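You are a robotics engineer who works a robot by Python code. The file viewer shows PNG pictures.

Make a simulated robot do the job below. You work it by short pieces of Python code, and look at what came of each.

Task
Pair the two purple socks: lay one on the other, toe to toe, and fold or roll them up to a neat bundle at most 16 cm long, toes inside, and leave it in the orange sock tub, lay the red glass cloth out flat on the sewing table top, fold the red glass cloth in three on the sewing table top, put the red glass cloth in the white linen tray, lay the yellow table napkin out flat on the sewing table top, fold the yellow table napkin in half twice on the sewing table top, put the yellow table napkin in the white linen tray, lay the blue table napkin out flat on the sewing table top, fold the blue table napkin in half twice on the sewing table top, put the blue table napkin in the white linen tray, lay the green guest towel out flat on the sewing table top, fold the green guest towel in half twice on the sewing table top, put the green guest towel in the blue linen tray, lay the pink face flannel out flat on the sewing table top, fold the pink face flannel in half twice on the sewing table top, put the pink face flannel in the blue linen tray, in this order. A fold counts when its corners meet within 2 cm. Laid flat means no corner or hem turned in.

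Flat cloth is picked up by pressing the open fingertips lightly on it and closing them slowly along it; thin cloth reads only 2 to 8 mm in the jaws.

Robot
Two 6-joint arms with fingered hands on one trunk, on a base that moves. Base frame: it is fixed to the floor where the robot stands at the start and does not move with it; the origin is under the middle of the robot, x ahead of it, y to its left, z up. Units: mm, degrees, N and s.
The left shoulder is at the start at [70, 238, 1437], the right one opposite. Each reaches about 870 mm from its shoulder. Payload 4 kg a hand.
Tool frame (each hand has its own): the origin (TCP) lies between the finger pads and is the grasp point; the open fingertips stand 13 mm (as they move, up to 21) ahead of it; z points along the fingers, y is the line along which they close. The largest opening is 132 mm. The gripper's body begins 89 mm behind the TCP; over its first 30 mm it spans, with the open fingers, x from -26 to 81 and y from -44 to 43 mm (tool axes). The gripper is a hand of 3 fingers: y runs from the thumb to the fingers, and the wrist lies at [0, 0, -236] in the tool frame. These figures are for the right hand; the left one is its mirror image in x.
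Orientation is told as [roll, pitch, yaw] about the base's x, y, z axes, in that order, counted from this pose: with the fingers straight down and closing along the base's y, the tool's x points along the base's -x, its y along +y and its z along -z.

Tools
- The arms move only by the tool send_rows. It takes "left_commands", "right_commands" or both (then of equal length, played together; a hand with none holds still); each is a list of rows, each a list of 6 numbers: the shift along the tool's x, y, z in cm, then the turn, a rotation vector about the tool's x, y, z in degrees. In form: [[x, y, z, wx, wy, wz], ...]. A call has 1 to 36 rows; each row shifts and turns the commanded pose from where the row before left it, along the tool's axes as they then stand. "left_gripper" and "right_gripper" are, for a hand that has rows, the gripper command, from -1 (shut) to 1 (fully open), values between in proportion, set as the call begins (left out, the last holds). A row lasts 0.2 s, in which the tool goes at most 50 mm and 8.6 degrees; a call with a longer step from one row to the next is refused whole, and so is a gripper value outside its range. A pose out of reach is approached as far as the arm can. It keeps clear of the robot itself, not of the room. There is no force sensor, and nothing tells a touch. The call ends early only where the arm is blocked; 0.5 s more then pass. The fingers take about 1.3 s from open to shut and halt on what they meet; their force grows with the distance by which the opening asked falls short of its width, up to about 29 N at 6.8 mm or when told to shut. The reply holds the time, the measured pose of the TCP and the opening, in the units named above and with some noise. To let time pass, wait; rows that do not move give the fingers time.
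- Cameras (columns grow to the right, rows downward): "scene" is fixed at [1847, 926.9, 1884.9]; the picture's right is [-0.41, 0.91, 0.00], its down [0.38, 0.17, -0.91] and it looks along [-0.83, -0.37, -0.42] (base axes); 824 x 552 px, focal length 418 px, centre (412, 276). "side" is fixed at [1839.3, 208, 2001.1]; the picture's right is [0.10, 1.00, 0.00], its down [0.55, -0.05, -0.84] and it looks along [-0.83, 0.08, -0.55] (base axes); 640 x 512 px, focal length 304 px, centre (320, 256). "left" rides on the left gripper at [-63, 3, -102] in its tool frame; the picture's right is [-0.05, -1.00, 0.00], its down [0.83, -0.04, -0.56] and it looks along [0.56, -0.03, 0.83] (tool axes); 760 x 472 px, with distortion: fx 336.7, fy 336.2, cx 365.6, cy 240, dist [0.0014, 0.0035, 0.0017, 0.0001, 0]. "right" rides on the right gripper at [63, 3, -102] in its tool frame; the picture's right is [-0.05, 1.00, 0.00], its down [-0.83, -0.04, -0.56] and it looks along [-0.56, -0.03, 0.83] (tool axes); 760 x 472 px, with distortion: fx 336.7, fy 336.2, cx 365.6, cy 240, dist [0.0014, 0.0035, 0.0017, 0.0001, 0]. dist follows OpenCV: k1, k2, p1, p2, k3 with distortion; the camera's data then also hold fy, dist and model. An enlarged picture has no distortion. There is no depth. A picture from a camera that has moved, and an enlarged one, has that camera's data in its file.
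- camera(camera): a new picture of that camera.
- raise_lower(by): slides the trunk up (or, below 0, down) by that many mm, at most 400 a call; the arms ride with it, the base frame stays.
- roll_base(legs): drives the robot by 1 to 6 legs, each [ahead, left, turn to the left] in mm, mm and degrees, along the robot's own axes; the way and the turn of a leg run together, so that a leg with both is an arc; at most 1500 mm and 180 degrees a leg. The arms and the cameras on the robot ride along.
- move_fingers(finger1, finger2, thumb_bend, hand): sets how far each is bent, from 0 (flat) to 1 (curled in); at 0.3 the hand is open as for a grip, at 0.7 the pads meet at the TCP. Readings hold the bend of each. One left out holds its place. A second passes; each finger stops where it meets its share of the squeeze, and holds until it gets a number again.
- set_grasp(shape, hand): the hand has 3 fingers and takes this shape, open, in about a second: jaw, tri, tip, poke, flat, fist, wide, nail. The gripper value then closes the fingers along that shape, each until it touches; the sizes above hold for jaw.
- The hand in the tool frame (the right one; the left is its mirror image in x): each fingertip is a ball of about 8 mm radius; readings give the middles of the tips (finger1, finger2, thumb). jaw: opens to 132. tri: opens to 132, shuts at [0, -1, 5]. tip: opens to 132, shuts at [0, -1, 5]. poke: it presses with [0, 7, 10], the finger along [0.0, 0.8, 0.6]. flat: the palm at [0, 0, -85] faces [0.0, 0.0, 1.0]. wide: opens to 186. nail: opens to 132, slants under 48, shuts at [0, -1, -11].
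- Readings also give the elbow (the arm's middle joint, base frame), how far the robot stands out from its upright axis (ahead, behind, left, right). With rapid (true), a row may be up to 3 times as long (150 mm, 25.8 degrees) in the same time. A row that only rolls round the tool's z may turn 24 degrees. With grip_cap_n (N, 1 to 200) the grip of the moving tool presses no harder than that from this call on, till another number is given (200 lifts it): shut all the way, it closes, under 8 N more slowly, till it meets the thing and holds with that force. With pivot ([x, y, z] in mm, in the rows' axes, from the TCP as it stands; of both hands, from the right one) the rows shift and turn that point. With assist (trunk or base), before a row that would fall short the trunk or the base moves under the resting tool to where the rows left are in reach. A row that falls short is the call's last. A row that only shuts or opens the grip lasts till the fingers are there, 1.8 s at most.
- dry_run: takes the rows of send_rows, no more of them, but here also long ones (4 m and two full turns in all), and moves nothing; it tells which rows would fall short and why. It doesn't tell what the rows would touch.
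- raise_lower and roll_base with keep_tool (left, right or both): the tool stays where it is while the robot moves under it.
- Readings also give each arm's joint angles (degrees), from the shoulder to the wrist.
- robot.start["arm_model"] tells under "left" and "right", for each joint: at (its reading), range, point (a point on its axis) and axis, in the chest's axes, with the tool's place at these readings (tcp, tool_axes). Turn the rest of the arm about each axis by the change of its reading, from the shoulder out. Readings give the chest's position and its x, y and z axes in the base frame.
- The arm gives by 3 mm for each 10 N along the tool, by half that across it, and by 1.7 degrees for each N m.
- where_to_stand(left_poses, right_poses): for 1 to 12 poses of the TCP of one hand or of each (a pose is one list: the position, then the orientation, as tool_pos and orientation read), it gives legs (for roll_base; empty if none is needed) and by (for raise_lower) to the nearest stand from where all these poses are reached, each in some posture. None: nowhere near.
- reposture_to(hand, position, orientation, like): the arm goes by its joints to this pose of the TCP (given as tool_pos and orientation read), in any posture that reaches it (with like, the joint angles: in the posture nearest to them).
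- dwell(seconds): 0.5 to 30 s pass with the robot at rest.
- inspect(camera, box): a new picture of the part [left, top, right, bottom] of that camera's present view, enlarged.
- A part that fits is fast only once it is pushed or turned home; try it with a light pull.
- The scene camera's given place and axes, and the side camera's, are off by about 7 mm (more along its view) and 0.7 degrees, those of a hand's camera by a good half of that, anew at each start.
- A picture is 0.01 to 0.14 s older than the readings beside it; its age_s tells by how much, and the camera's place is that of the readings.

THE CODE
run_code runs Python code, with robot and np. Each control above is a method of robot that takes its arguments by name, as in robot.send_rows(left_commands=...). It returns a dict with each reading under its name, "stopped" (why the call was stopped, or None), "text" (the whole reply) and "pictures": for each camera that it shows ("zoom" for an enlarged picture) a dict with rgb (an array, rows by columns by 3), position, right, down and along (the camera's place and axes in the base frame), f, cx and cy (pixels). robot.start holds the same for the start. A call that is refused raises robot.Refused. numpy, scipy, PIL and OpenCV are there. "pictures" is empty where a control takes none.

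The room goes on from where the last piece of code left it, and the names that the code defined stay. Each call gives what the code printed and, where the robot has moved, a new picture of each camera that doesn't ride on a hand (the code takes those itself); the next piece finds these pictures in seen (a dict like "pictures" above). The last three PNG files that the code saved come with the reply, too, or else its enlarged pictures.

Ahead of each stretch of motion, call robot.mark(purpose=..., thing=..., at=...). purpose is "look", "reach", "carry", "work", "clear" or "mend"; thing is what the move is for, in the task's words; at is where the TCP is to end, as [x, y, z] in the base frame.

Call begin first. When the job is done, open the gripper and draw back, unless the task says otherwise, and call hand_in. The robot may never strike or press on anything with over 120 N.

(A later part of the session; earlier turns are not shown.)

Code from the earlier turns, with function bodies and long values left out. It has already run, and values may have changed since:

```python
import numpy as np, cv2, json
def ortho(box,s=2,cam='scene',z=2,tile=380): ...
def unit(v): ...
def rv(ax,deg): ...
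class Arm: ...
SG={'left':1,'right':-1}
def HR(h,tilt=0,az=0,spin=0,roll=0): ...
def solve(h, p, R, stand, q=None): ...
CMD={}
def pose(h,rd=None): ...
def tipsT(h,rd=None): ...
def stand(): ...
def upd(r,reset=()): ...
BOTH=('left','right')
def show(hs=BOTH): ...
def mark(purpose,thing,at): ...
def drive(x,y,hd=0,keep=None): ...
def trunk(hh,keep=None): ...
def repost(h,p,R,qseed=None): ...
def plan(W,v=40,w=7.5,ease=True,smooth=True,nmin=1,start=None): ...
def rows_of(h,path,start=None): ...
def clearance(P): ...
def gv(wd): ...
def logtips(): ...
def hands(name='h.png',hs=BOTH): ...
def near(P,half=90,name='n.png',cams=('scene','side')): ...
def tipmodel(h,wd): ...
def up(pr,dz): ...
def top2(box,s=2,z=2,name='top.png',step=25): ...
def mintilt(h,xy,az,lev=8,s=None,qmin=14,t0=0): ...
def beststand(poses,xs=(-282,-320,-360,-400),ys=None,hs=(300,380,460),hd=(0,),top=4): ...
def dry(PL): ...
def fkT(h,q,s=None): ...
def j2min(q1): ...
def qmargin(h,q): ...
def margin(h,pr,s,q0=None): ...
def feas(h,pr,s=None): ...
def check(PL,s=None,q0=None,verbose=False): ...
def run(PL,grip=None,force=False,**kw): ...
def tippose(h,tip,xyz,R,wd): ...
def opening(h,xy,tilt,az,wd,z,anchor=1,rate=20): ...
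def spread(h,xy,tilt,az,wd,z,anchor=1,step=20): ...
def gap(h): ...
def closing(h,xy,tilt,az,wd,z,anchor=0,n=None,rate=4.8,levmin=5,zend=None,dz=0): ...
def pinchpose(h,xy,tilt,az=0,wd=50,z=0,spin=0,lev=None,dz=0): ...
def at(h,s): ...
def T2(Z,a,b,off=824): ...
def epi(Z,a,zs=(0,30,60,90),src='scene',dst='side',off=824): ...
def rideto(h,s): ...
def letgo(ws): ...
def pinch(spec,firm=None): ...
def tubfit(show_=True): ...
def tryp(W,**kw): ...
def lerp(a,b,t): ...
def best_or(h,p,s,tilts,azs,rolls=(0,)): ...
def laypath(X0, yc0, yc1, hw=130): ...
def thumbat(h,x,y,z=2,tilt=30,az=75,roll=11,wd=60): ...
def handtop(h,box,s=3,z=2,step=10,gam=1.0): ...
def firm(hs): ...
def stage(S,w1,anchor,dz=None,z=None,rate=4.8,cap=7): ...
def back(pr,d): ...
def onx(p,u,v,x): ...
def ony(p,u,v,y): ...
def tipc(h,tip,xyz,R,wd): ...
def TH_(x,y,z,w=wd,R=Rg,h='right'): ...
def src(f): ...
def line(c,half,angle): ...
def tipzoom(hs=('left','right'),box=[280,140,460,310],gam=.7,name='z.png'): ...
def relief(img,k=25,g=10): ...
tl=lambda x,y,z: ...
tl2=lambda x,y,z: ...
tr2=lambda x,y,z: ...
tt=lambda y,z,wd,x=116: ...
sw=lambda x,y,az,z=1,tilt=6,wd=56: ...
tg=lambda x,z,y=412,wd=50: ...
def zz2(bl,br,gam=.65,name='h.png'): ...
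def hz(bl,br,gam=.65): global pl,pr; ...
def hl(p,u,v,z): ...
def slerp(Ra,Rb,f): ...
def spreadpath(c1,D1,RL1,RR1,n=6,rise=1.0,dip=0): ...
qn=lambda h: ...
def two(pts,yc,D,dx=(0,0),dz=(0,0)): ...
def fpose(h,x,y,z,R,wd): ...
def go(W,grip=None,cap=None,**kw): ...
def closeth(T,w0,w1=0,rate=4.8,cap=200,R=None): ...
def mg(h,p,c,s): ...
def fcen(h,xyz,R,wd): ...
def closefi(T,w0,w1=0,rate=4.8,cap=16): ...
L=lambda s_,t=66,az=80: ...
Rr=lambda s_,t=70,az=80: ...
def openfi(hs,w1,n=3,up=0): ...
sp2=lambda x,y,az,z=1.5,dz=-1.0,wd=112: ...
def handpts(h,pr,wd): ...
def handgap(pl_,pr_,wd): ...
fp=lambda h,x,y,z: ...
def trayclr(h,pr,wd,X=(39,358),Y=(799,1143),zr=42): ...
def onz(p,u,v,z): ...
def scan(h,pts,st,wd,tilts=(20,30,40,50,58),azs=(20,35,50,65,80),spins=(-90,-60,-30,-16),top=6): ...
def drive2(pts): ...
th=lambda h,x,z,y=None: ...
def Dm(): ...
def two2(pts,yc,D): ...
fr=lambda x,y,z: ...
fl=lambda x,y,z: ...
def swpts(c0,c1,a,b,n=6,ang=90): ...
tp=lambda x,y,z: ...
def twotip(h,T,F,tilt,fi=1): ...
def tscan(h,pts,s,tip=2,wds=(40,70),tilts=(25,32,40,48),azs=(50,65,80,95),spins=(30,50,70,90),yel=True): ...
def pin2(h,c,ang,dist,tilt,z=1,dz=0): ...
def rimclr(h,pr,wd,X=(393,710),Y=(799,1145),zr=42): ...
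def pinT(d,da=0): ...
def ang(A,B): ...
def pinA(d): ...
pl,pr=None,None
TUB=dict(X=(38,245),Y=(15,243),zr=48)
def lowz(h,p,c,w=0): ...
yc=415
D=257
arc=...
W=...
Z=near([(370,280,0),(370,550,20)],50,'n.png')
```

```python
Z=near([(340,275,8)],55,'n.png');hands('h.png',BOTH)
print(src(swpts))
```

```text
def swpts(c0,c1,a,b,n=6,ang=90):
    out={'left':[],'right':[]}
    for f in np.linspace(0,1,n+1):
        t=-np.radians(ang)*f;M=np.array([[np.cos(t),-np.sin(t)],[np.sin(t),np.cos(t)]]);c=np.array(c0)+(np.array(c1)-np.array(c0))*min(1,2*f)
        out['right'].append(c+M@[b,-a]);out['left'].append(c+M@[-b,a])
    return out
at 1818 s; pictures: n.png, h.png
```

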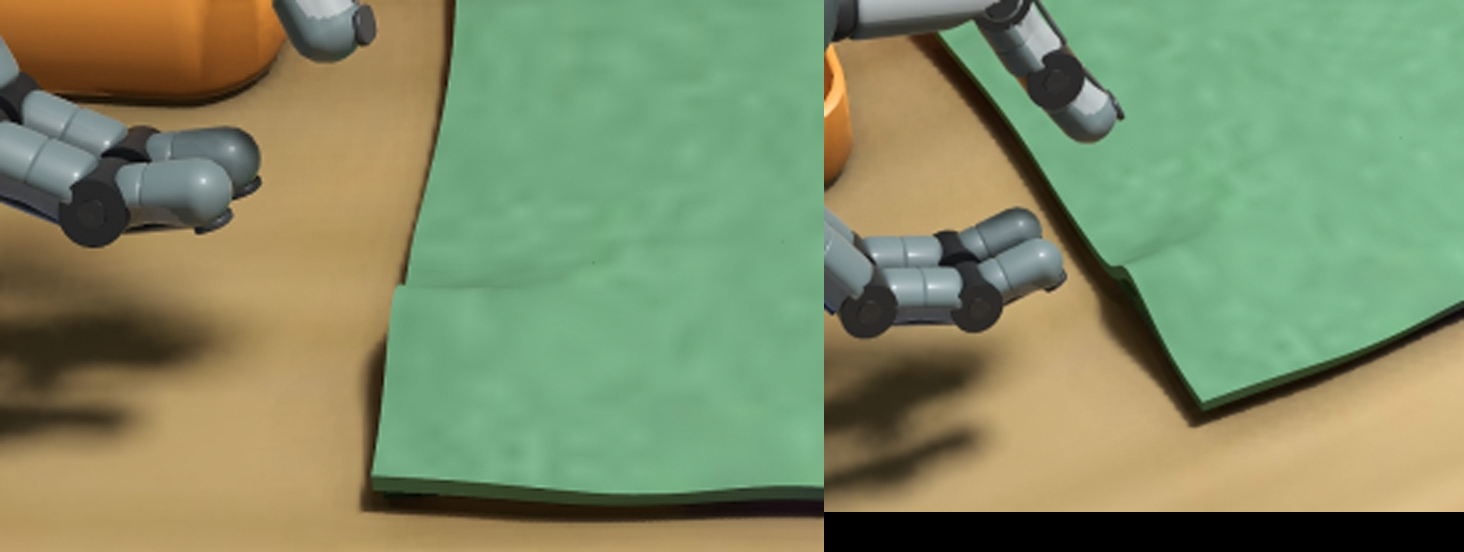

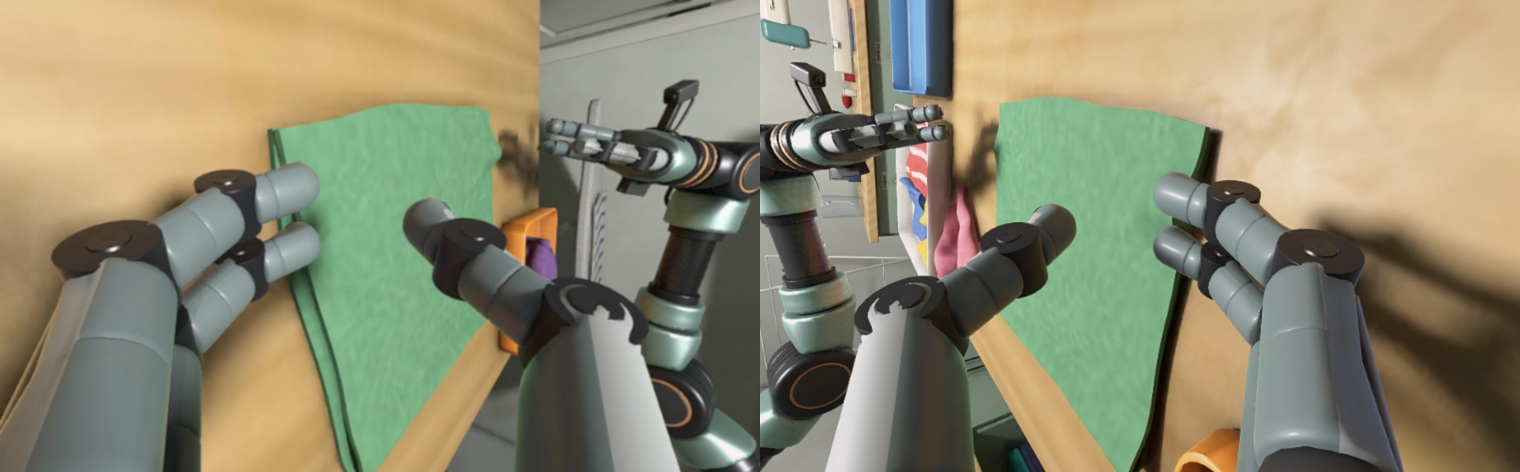

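```python
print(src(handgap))
RL=HR('left',56,76,-16);RR=HR('right',54,80,-16)
S=swpts((268,414),(262,422),103,48)
s=stand()
for a,b in zip(S['left'],S['right']):
    L_=fl(*a,6.5);R_=fr(*b,6.5)
    print(np.round(a),np.round(b),round(margin('left',L_,s,qn('left'))),round(margin('right',R_,s,qn('right'))),rimclr('right',R_,20,**TUB)[0])
```

```text
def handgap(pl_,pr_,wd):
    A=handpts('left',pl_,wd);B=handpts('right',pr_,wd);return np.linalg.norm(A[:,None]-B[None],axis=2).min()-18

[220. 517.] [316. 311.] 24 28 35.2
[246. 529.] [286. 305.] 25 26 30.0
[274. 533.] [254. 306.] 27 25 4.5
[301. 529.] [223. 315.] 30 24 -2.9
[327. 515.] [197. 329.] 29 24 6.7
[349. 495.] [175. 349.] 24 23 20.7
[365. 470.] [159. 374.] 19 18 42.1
at 1818 s; pictures: none, as the robot has not moved
```

```python
RR=HR('right',50,80,-16)
print([rimclr('right',fr(*b,6.5),20,X=(38,245),Y=(15,226),zr=46)[0] for b in S['right']],[round(handgap(fl(*a,6.5),fr(*b,6.5),20)) for a,b in zip(S['left'],S['right'])])
mark('work','green guest towel',[159,374,20])
a0,b0=S['left'][0],S['right'][0]
go({'left':[fl(a0[0]+30,a0[1]+25,62),fl(*a0,28)],'right':[fr(b0[0]+8,b0[1]-25,58),fr(*b0,28)]},grip={'left':20,'right':20},v=[30,22])
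go({'left':[fl(*a0,6.5)],'right':[fr(*b0,6.5)]},v=10)
print({h:np.round(tipsT(h)[1],1) for h in BOTH})
go({'left':[fl(*a,6.5) for a in S['left'][1:]],'right':[fr(*b,6.5) for b in S['right'][1:]]},v=14)
print({h:np.round(tipsT(h)[1],1) for h in BOTH})
top2((60,460,220,620),2,9,'top.png',25)
```

```text
[51.9, 34.9, 13.6, 16.2, 26.6, 41.9, 64.2] [167, 172, 172, 168, 162, 157, 145]
{'left': array([219.3, 518.7,  15.8]), 'right': array([314.6, 309.1,  13.3])}
{'left': array([366.5, 472.1,  14.8]), 'right': array([157.7, 374.3,  13.7])}
at 1825 s; pictures: scene, side, top.png
```

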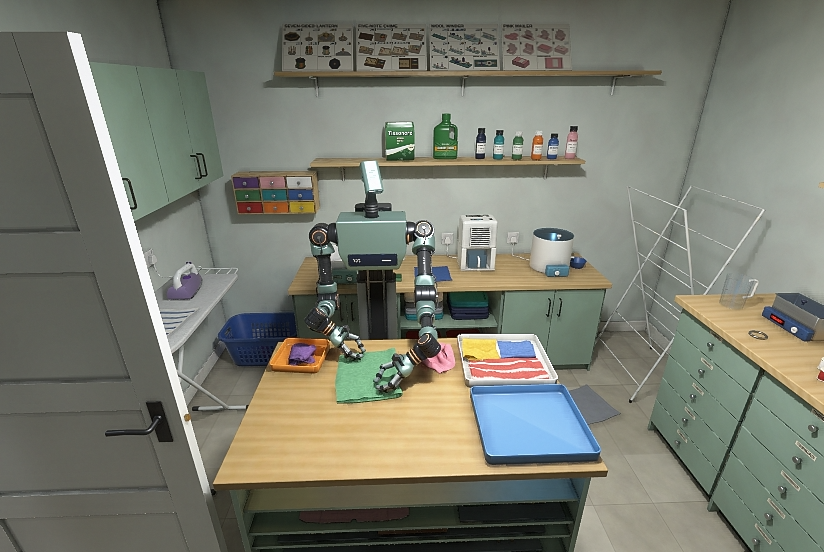

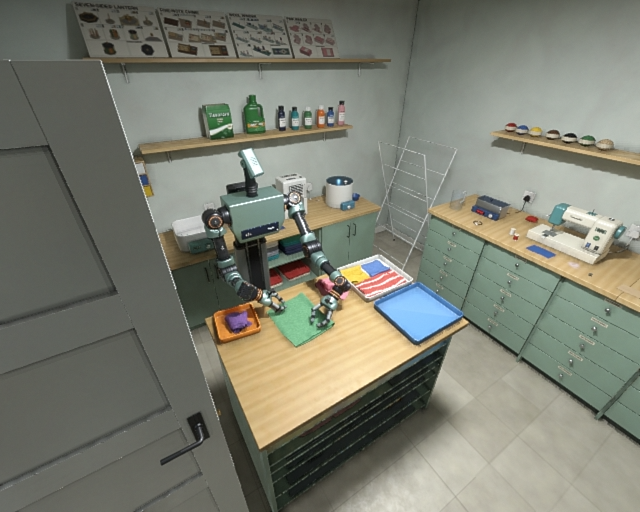

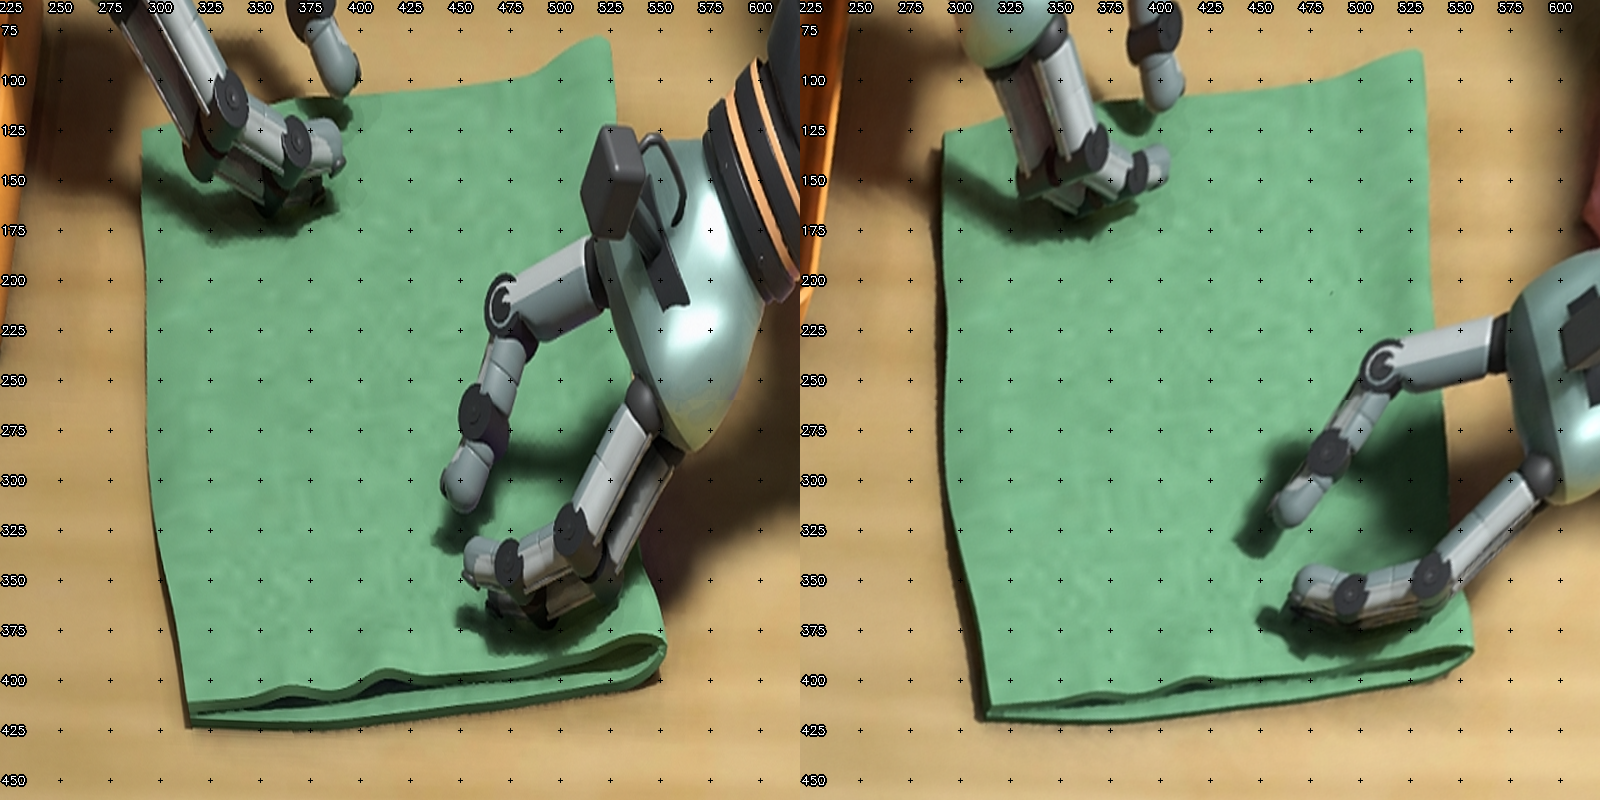

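```python
mark('work','green guest towel',[30,338,20])
a1,b1=S['left'][-1],S['right'][-1]
RLo=RL;RL=HR('left',56,82,-16)
W={'left':[tippose('left',1,[*a1,26],RLo,20),fl(265,472,48),fl(165,470,28)],'right':[fr(*b1,22),fr(170,355,32),fr(181,336,24)]}
go(W,v=[14,35,26])
go({'left':[fl(160,470,6.5)],'right':[fr(182,335,6.5)]},v=10)
print(handgap(fl(26,473,6.5),fr(31,338,6.5),20),[rimclr('right',fr(x,336,6.5),20,**TUB)[0] for x in (182,100,31)],[round(margin(h,f(x,y,6.5),stand(),qn(h))) for h,f,x,y in (('left',fl,26,473),('right',fr,31,338))])
go({'left':[fl(26,473,6.5)],'right':[fr(30,338,6.5)]},v=15)
top2((-80,320,220,620),2,9,'top.png',25)
hz([200,200,560,472],[200,200,560,472])
```

```text
82.87155438213887 [17.5, 17.5, 17.8] [12, 11]
at 1832 s; pictures: scene, side, top.png, h.png
```

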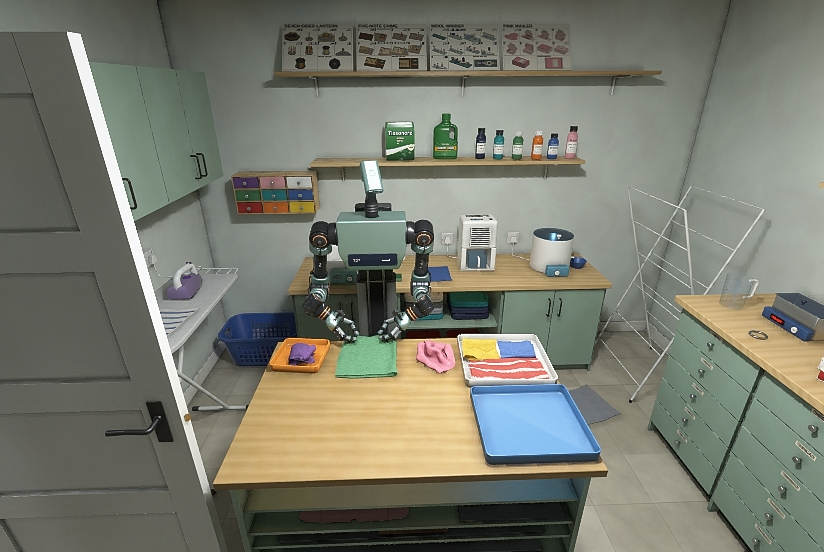

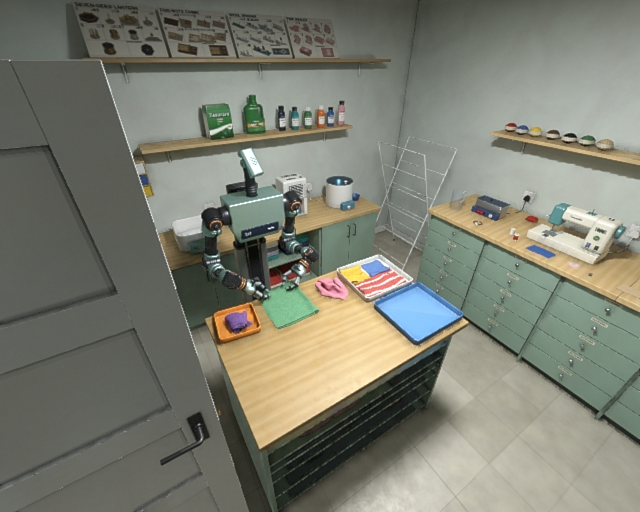

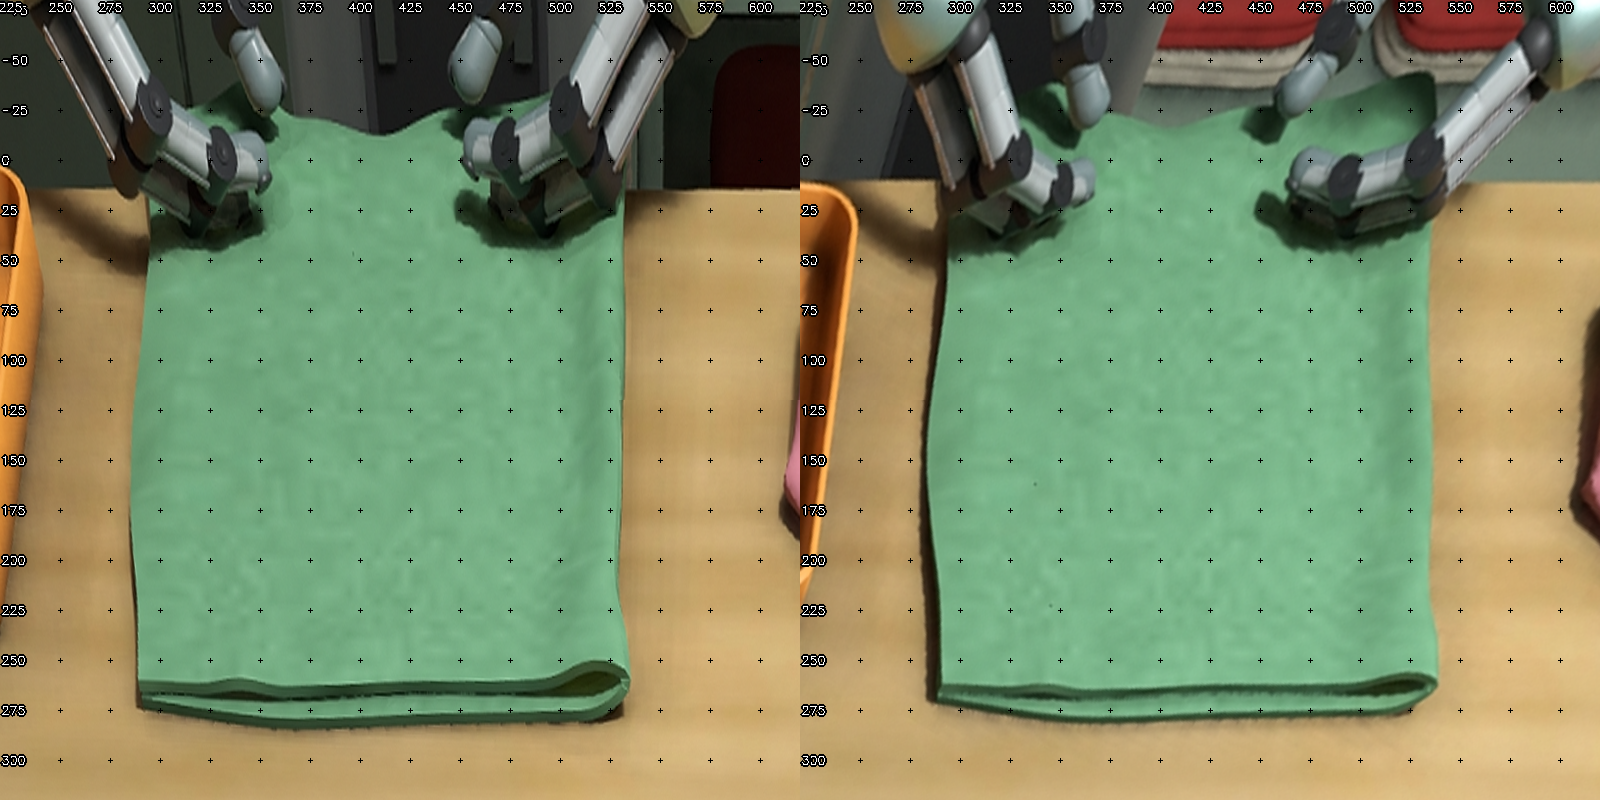

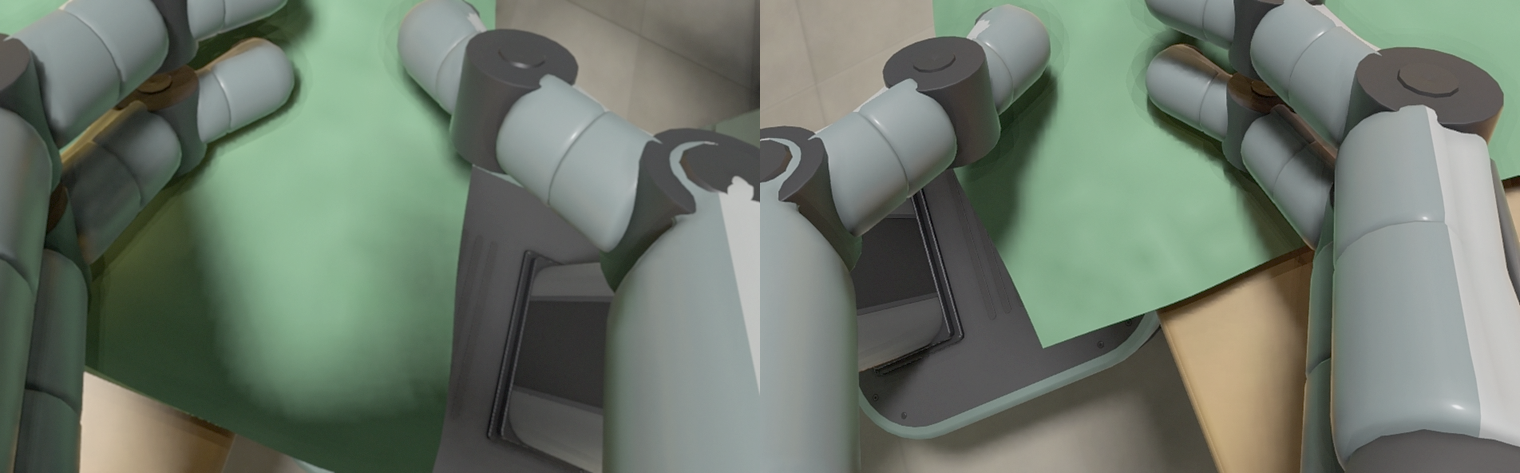

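```python
print([np.round(onz(pr,283,347,z)) for z in (12,5,-5)],np.round(onz(pr,402,310,8)),np.round(onz(pl,233,432,8)))
mark('reach','green guest towel',[-14,315,0])
go({'left':[fl(24,475,24),(np.array([5,490,58.]),HR('left',59,78,15,4))],'right':[fr(28,336,24),(np.array([5,325,58.]),HR('right',56,78,15,4))]},v=[14,25])
drive(-388,415,0)
for h in BOTH: CMD[h]=pose(h)
print(np.round(stand(),1),{h:np.round(CMD[h][0]) for h in BOTH})
Y={'left':508,'right':315};wd=76
TP2=[(-74,8),(-68,-12),(-58,-32),(-42,-48),(-22,-50),(-9.5,-44),(-9,-30),(-12,-16),(-14,-8)]
go({h:[th(h,x,z) for x,z in TP2] for h in BOTH},grip={'left':wd,'right':wd},v=[22,22,22,22,20,16,12,10,8])
for h in BOTH: print(h,np.round(tipsT(h),1))
hands('h.png',BOTH);Z=near([(0,310,0),(0,520,20)],70,'n.png')
```

```text
[array([-25., 297.,  12.]), array([-28., 297.,   5.]), array([-32., 296.,  -5.])] [  3. 294.   8.] [  3. 533.   8.]
[-389.5  416.6   -0.2  418.5] {'left': array([-60., 478.,  58.]), 'right': array([-60., 312.,  57.])}
left [[ 18.7 469.4  69.5]
 [ 39.5 480.5  64.6]
 [-13.4 508.4  -7.9]]
right [[ 16.9 353.9  69.3]
 [ 37.3 342.   63.8]
 [-15.6 315.2  -7.7]]
at 1839 s; pictures: scene, side, h.png, n.png
```

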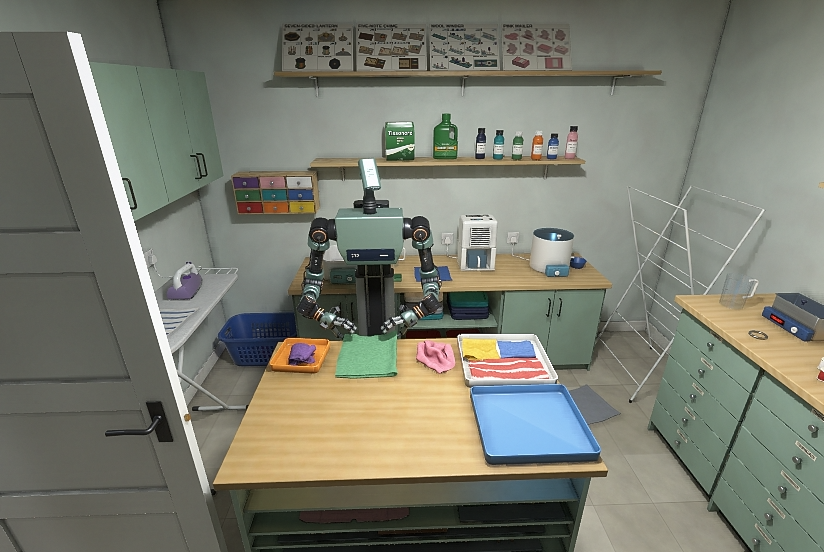

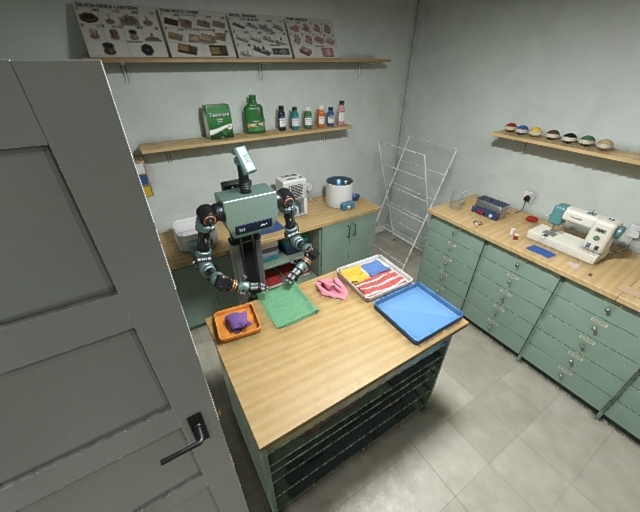

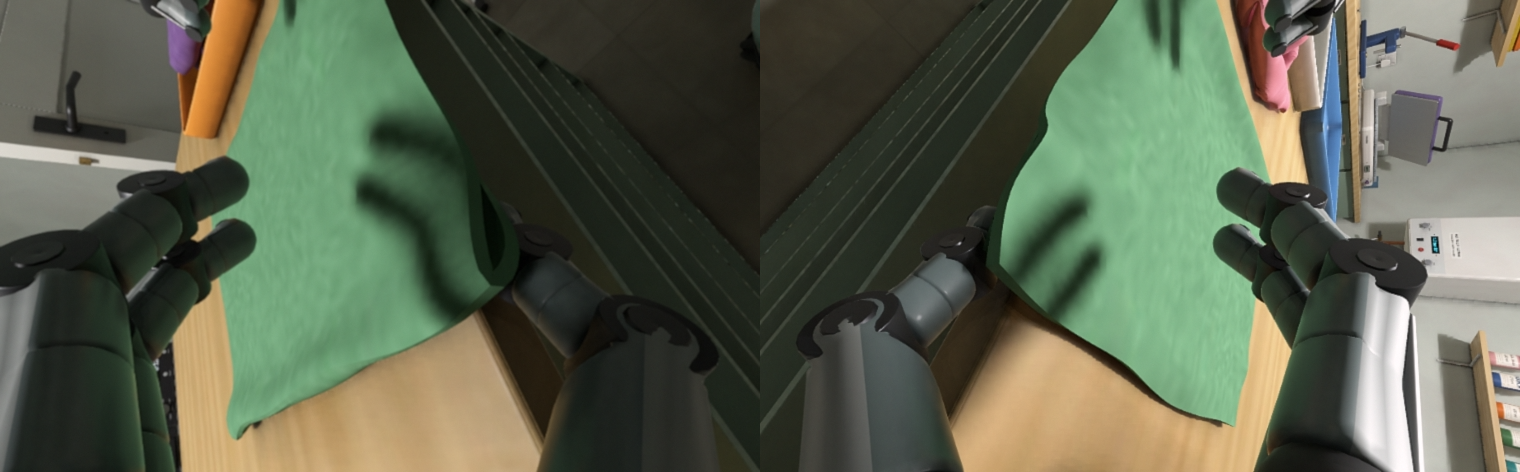

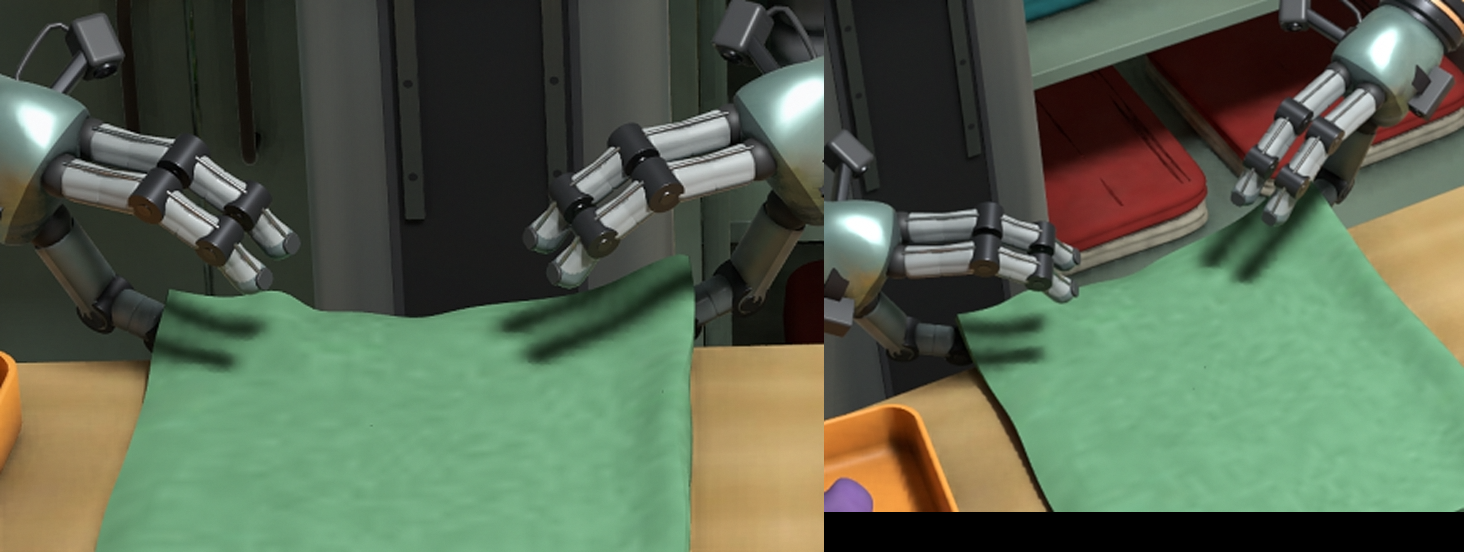

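```python
hz([400,130,620,330],[140,130,360,330])
```

```text
at 1839 s; pictures: h.png
```

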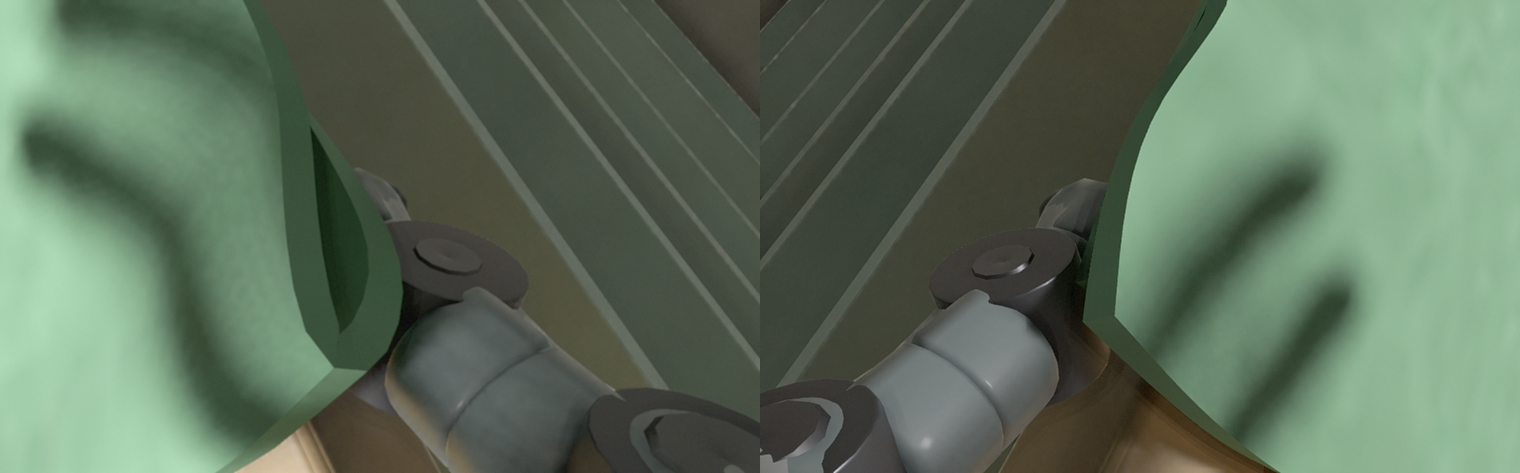

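```python
go({'left':[th('left',-14,-6)],'right':[th('right',-10.5,-5)]},v=8)
closeth({'left':[-14,Y['left'],-6],'right':[-10.5,Y['right'],-5]},wd,cap=16)
D=CMD['left'][0][1]-CMD['right'][0][1];yc=(CMD['left'][0][1]+CMD['right'][0][1])/2
print(D,yc,{h:np.round(CMD[h][0],1) for h in BOTH})
mark('work','green guest towel',[235,315,38])
go(two([(-2,36,(60,76,52,8))],yc,D,dx=(-3,0)),v=14)
print({h:gap(h) for h in BOTH},Dm())
hz([250,130,520,400],[240,130,510,400]);top2((-80,320,220,620),2,9,'top.png',25)
```

```text
{'left': array([17.1, 26.3]), 'right': array([18.3, 23.5])}
194.9695305982528 411.5 {'left': array([-12. , 509. ,   1.8]), 'right': array([ -8.5, 314. ,   2.8])}
{'left': array([18.6, 20.8]), 'right': array([18.5, 19.6])} 194.40856242918056
at 1845 s; pictures: scene, side, h.png, top.png
```

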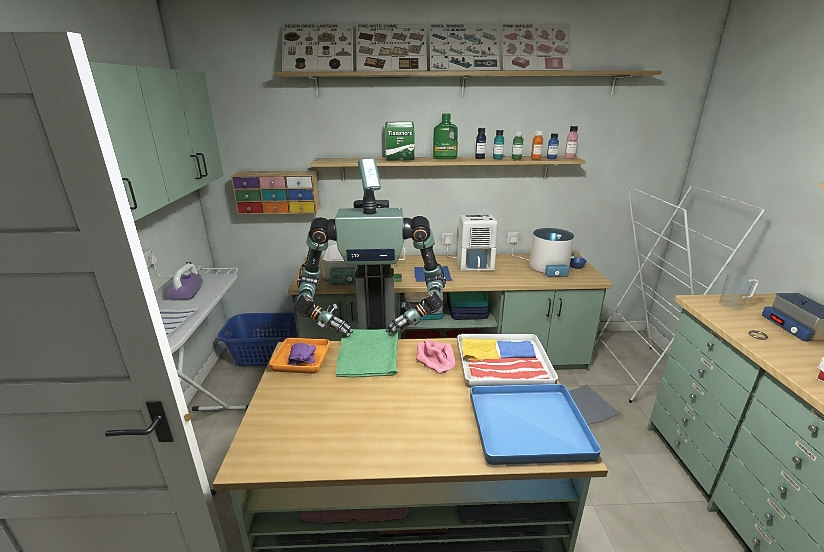

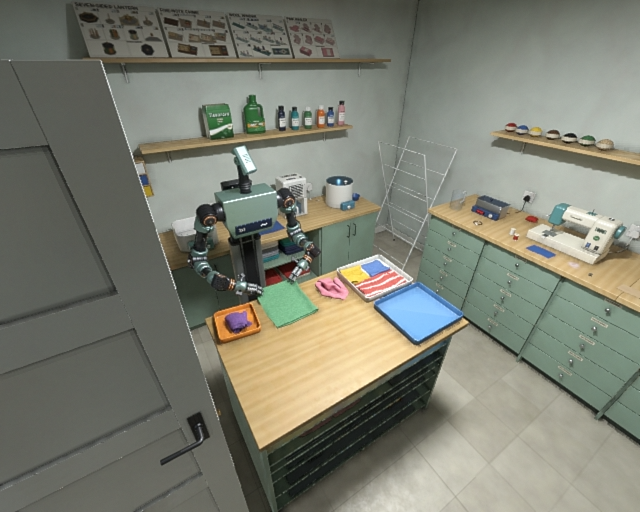

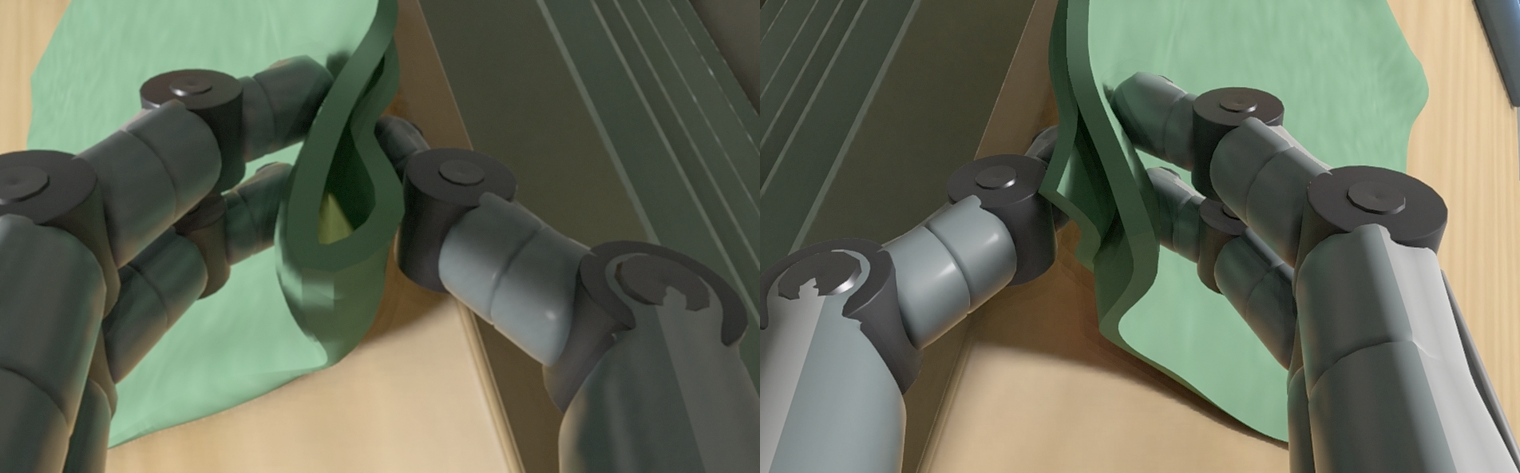

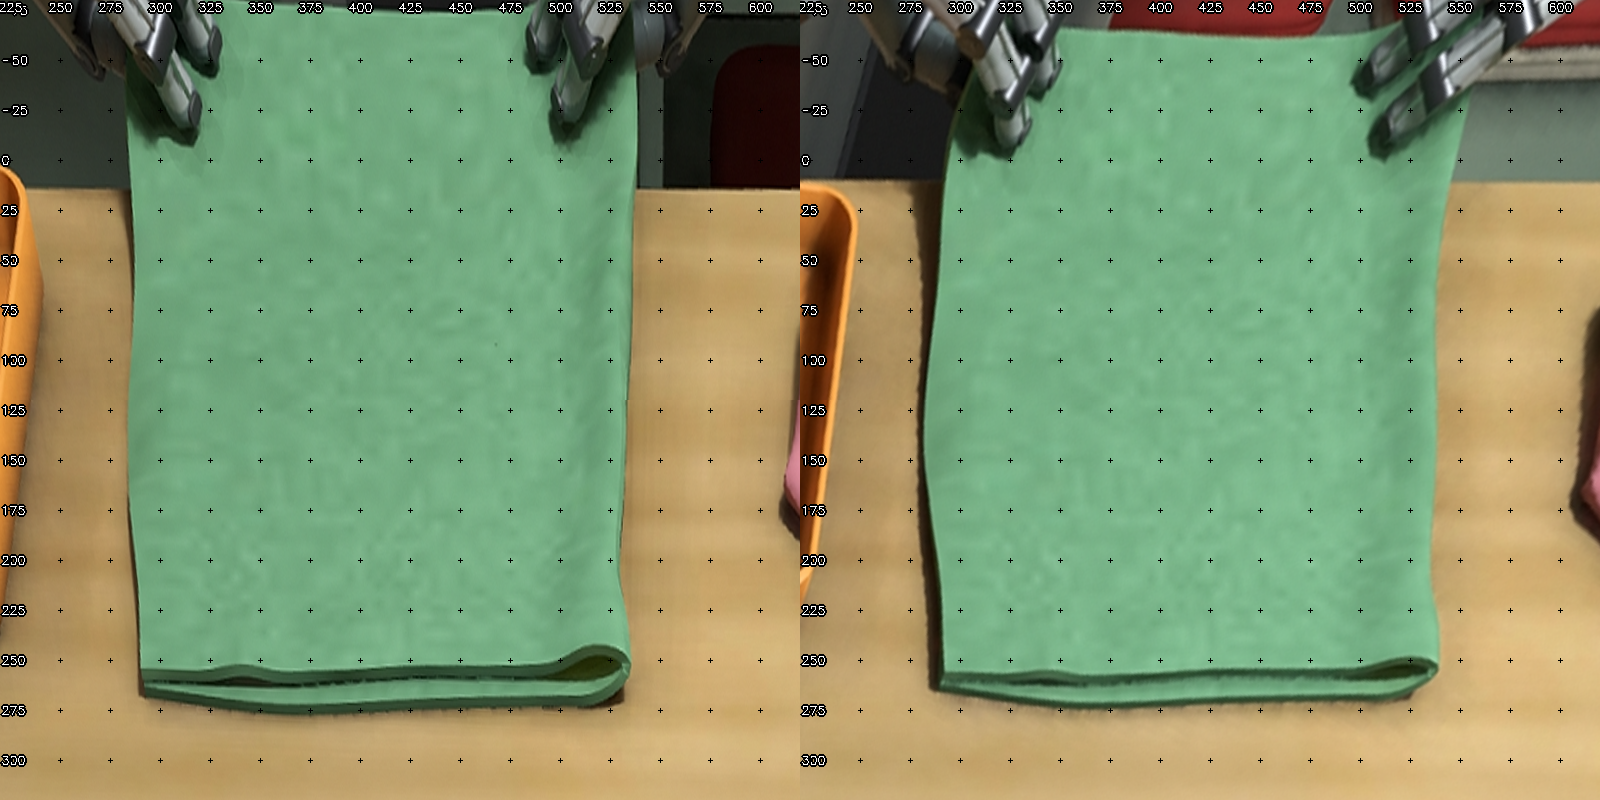

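```python
arc=[(22,80,(60,76,34,8)),(62,110,(61,76,10,6)),(112,120,(61,76,-18,4)),(160,106,(60,75,-46,3)),(198,80,(58,73,-66,1))]
W=two(arc,411.5,195,dx=(0,0))
print([rimclr('right',w,0,**TUB)[0] for w in W['right']])
go(W,v=[22,24,24,22,16])
print({h:gap(h) for h in BOTH},Dm())
top2((20,360,220,620),2,9,'top.png',25)
Z=near([(120,300,0),(260,530,70)],50,'n.png');hands('h.png',BOTH)
```

```text
[59.4, 70.2, 63.3, 38.3, 11.3]
{'left': array([18.6, 19.9]), 'right': array([16.3, 16.7])} 188.28157597144445
at 1849 s; pictures: scene, side, top.png, n.png, h.png
```

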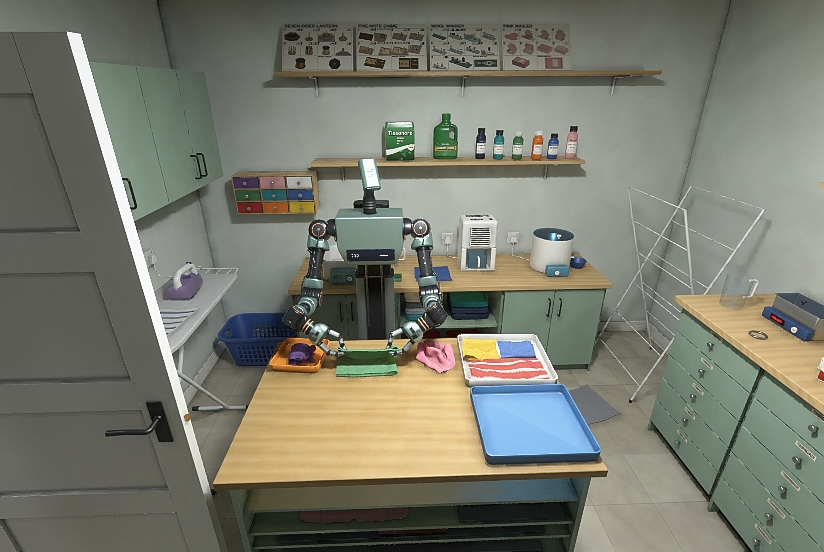

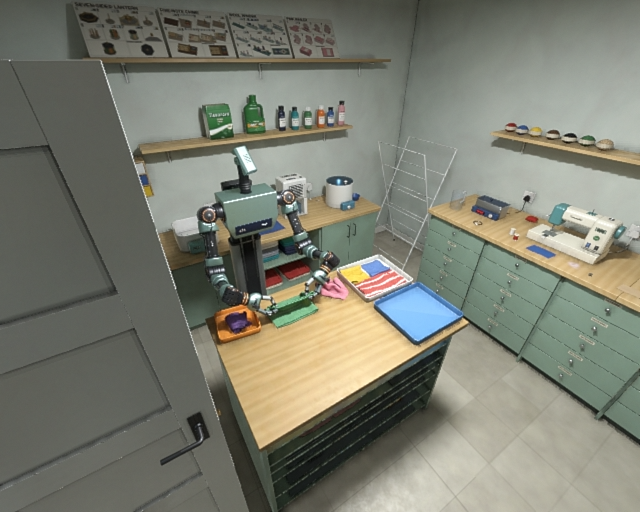

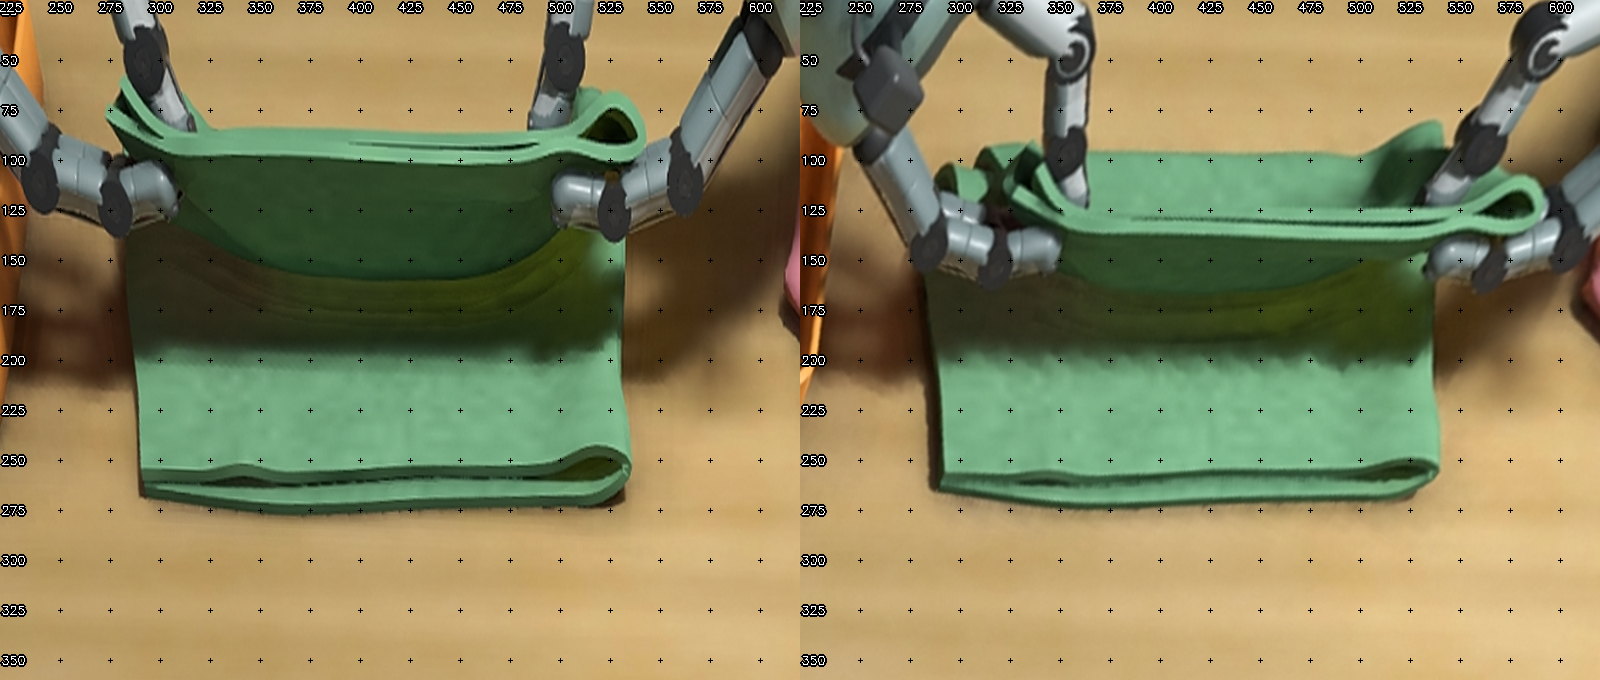

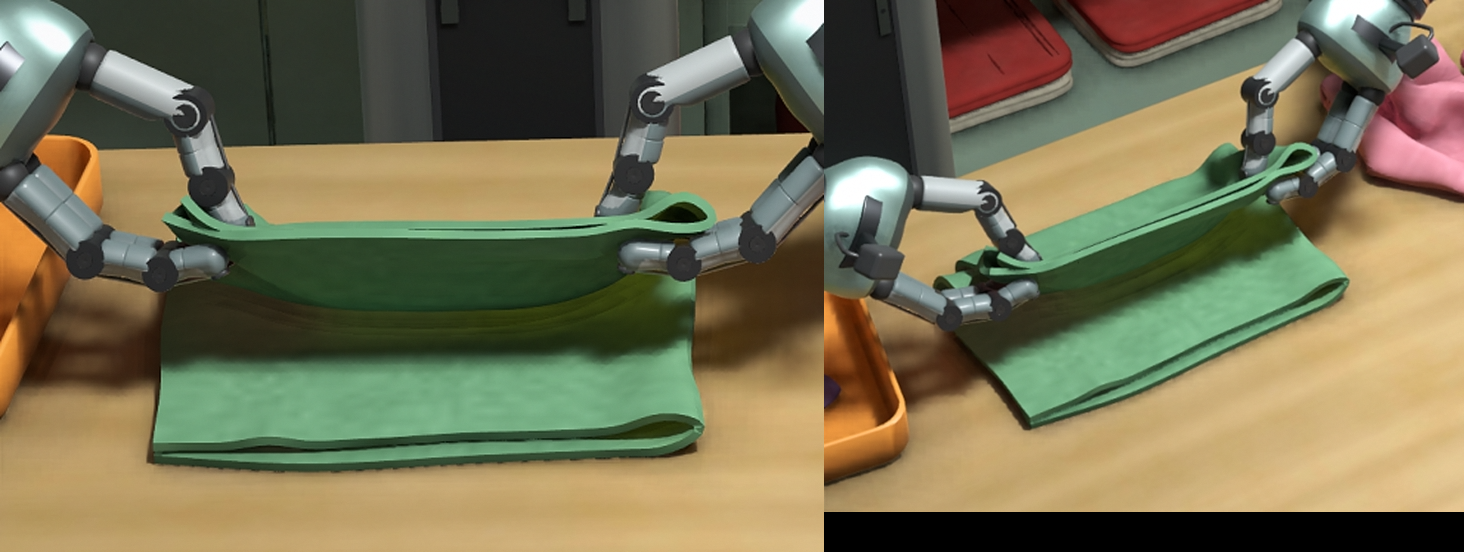

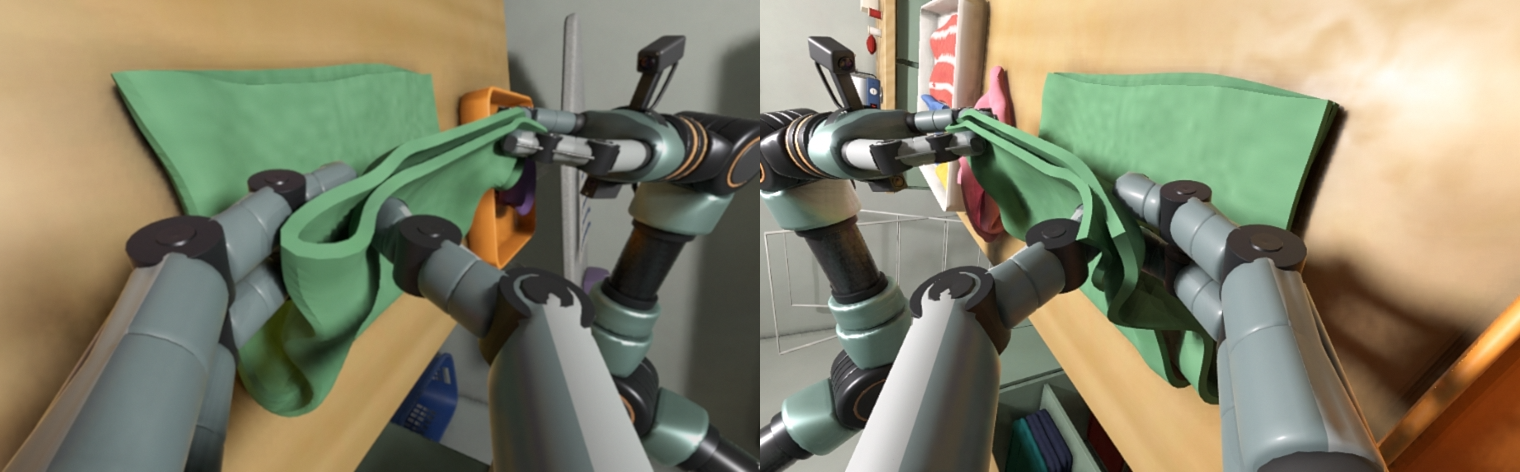

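```python
TUB2=dict(X=(38,243),Y=(15,226),zr=44)
s=stand()
for c in ((54,68,-82,0),(50,80,-82,0),(46,80,-80,0),(50,88,-82,0)):
    print(c,[rimclr('right',(np.array(p,float),HR('right',*c)),w,**TUB2) for p,w in (((228,316,52),0),((238,316,39),0),((244,300,52),28),((258,284,56),28))],mg('right',(238,316,39),c,s),mg('left',(240,506,44),c,s))
print({h:np.round(pose(h)[0],1) for h in BOTH})
```

```text
(54, 68, -82, 0) [(12.7, 26.0), (4.6, 13.0), (-3.7, 17.9), (-10.0, 21.9)] 32 32
(50, 80, -82, 0) [(15.2, 27.8), (7.9, 14.8), (-2.2, 20.2), (-10.0, 24.2)] 26 26
(46, 80, -80, 0) [(18.1, 29.4), (11.7, 16.4), (-2.2, 22.4), (-6.5, 26.4)] 24 24
(50, 88, -82, 0) [(13.8, 27.8), (6.2, 14.8), (-3.8, 20.2), (-5.5, 24.2)] 22 22
{'left': array([198.5, 505.5,  78.2]), 'right': array([198.8, 317.2,  78.9])}
at 1849 s; pictures: none, as the robot has not moved
```

```python
top2((0,320,0,320),2.5,40,'top.png',25)
print(np.round(handpts('right',(np.array([238,316,39.]),HR('right',50,80,-82)),0)[:14]))
```

```text
[[251. 314.  31.]
 [250. 302.  29.]
 [249. 290.  26.]
 [247. 273.  31.]
 [245. 256.  37.]
 [242. 242.  57.]
 [239. 227.  77.]
 [227. 316.  28.]
 [226. 304.  26.]
 [226. 292.  24.]
 [224. 275.  29.]
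 [222. 258.  34.]
 [218. 244.  54.]
 [215. 229.  74.]]
at 1849 s; pictures: top.png
```

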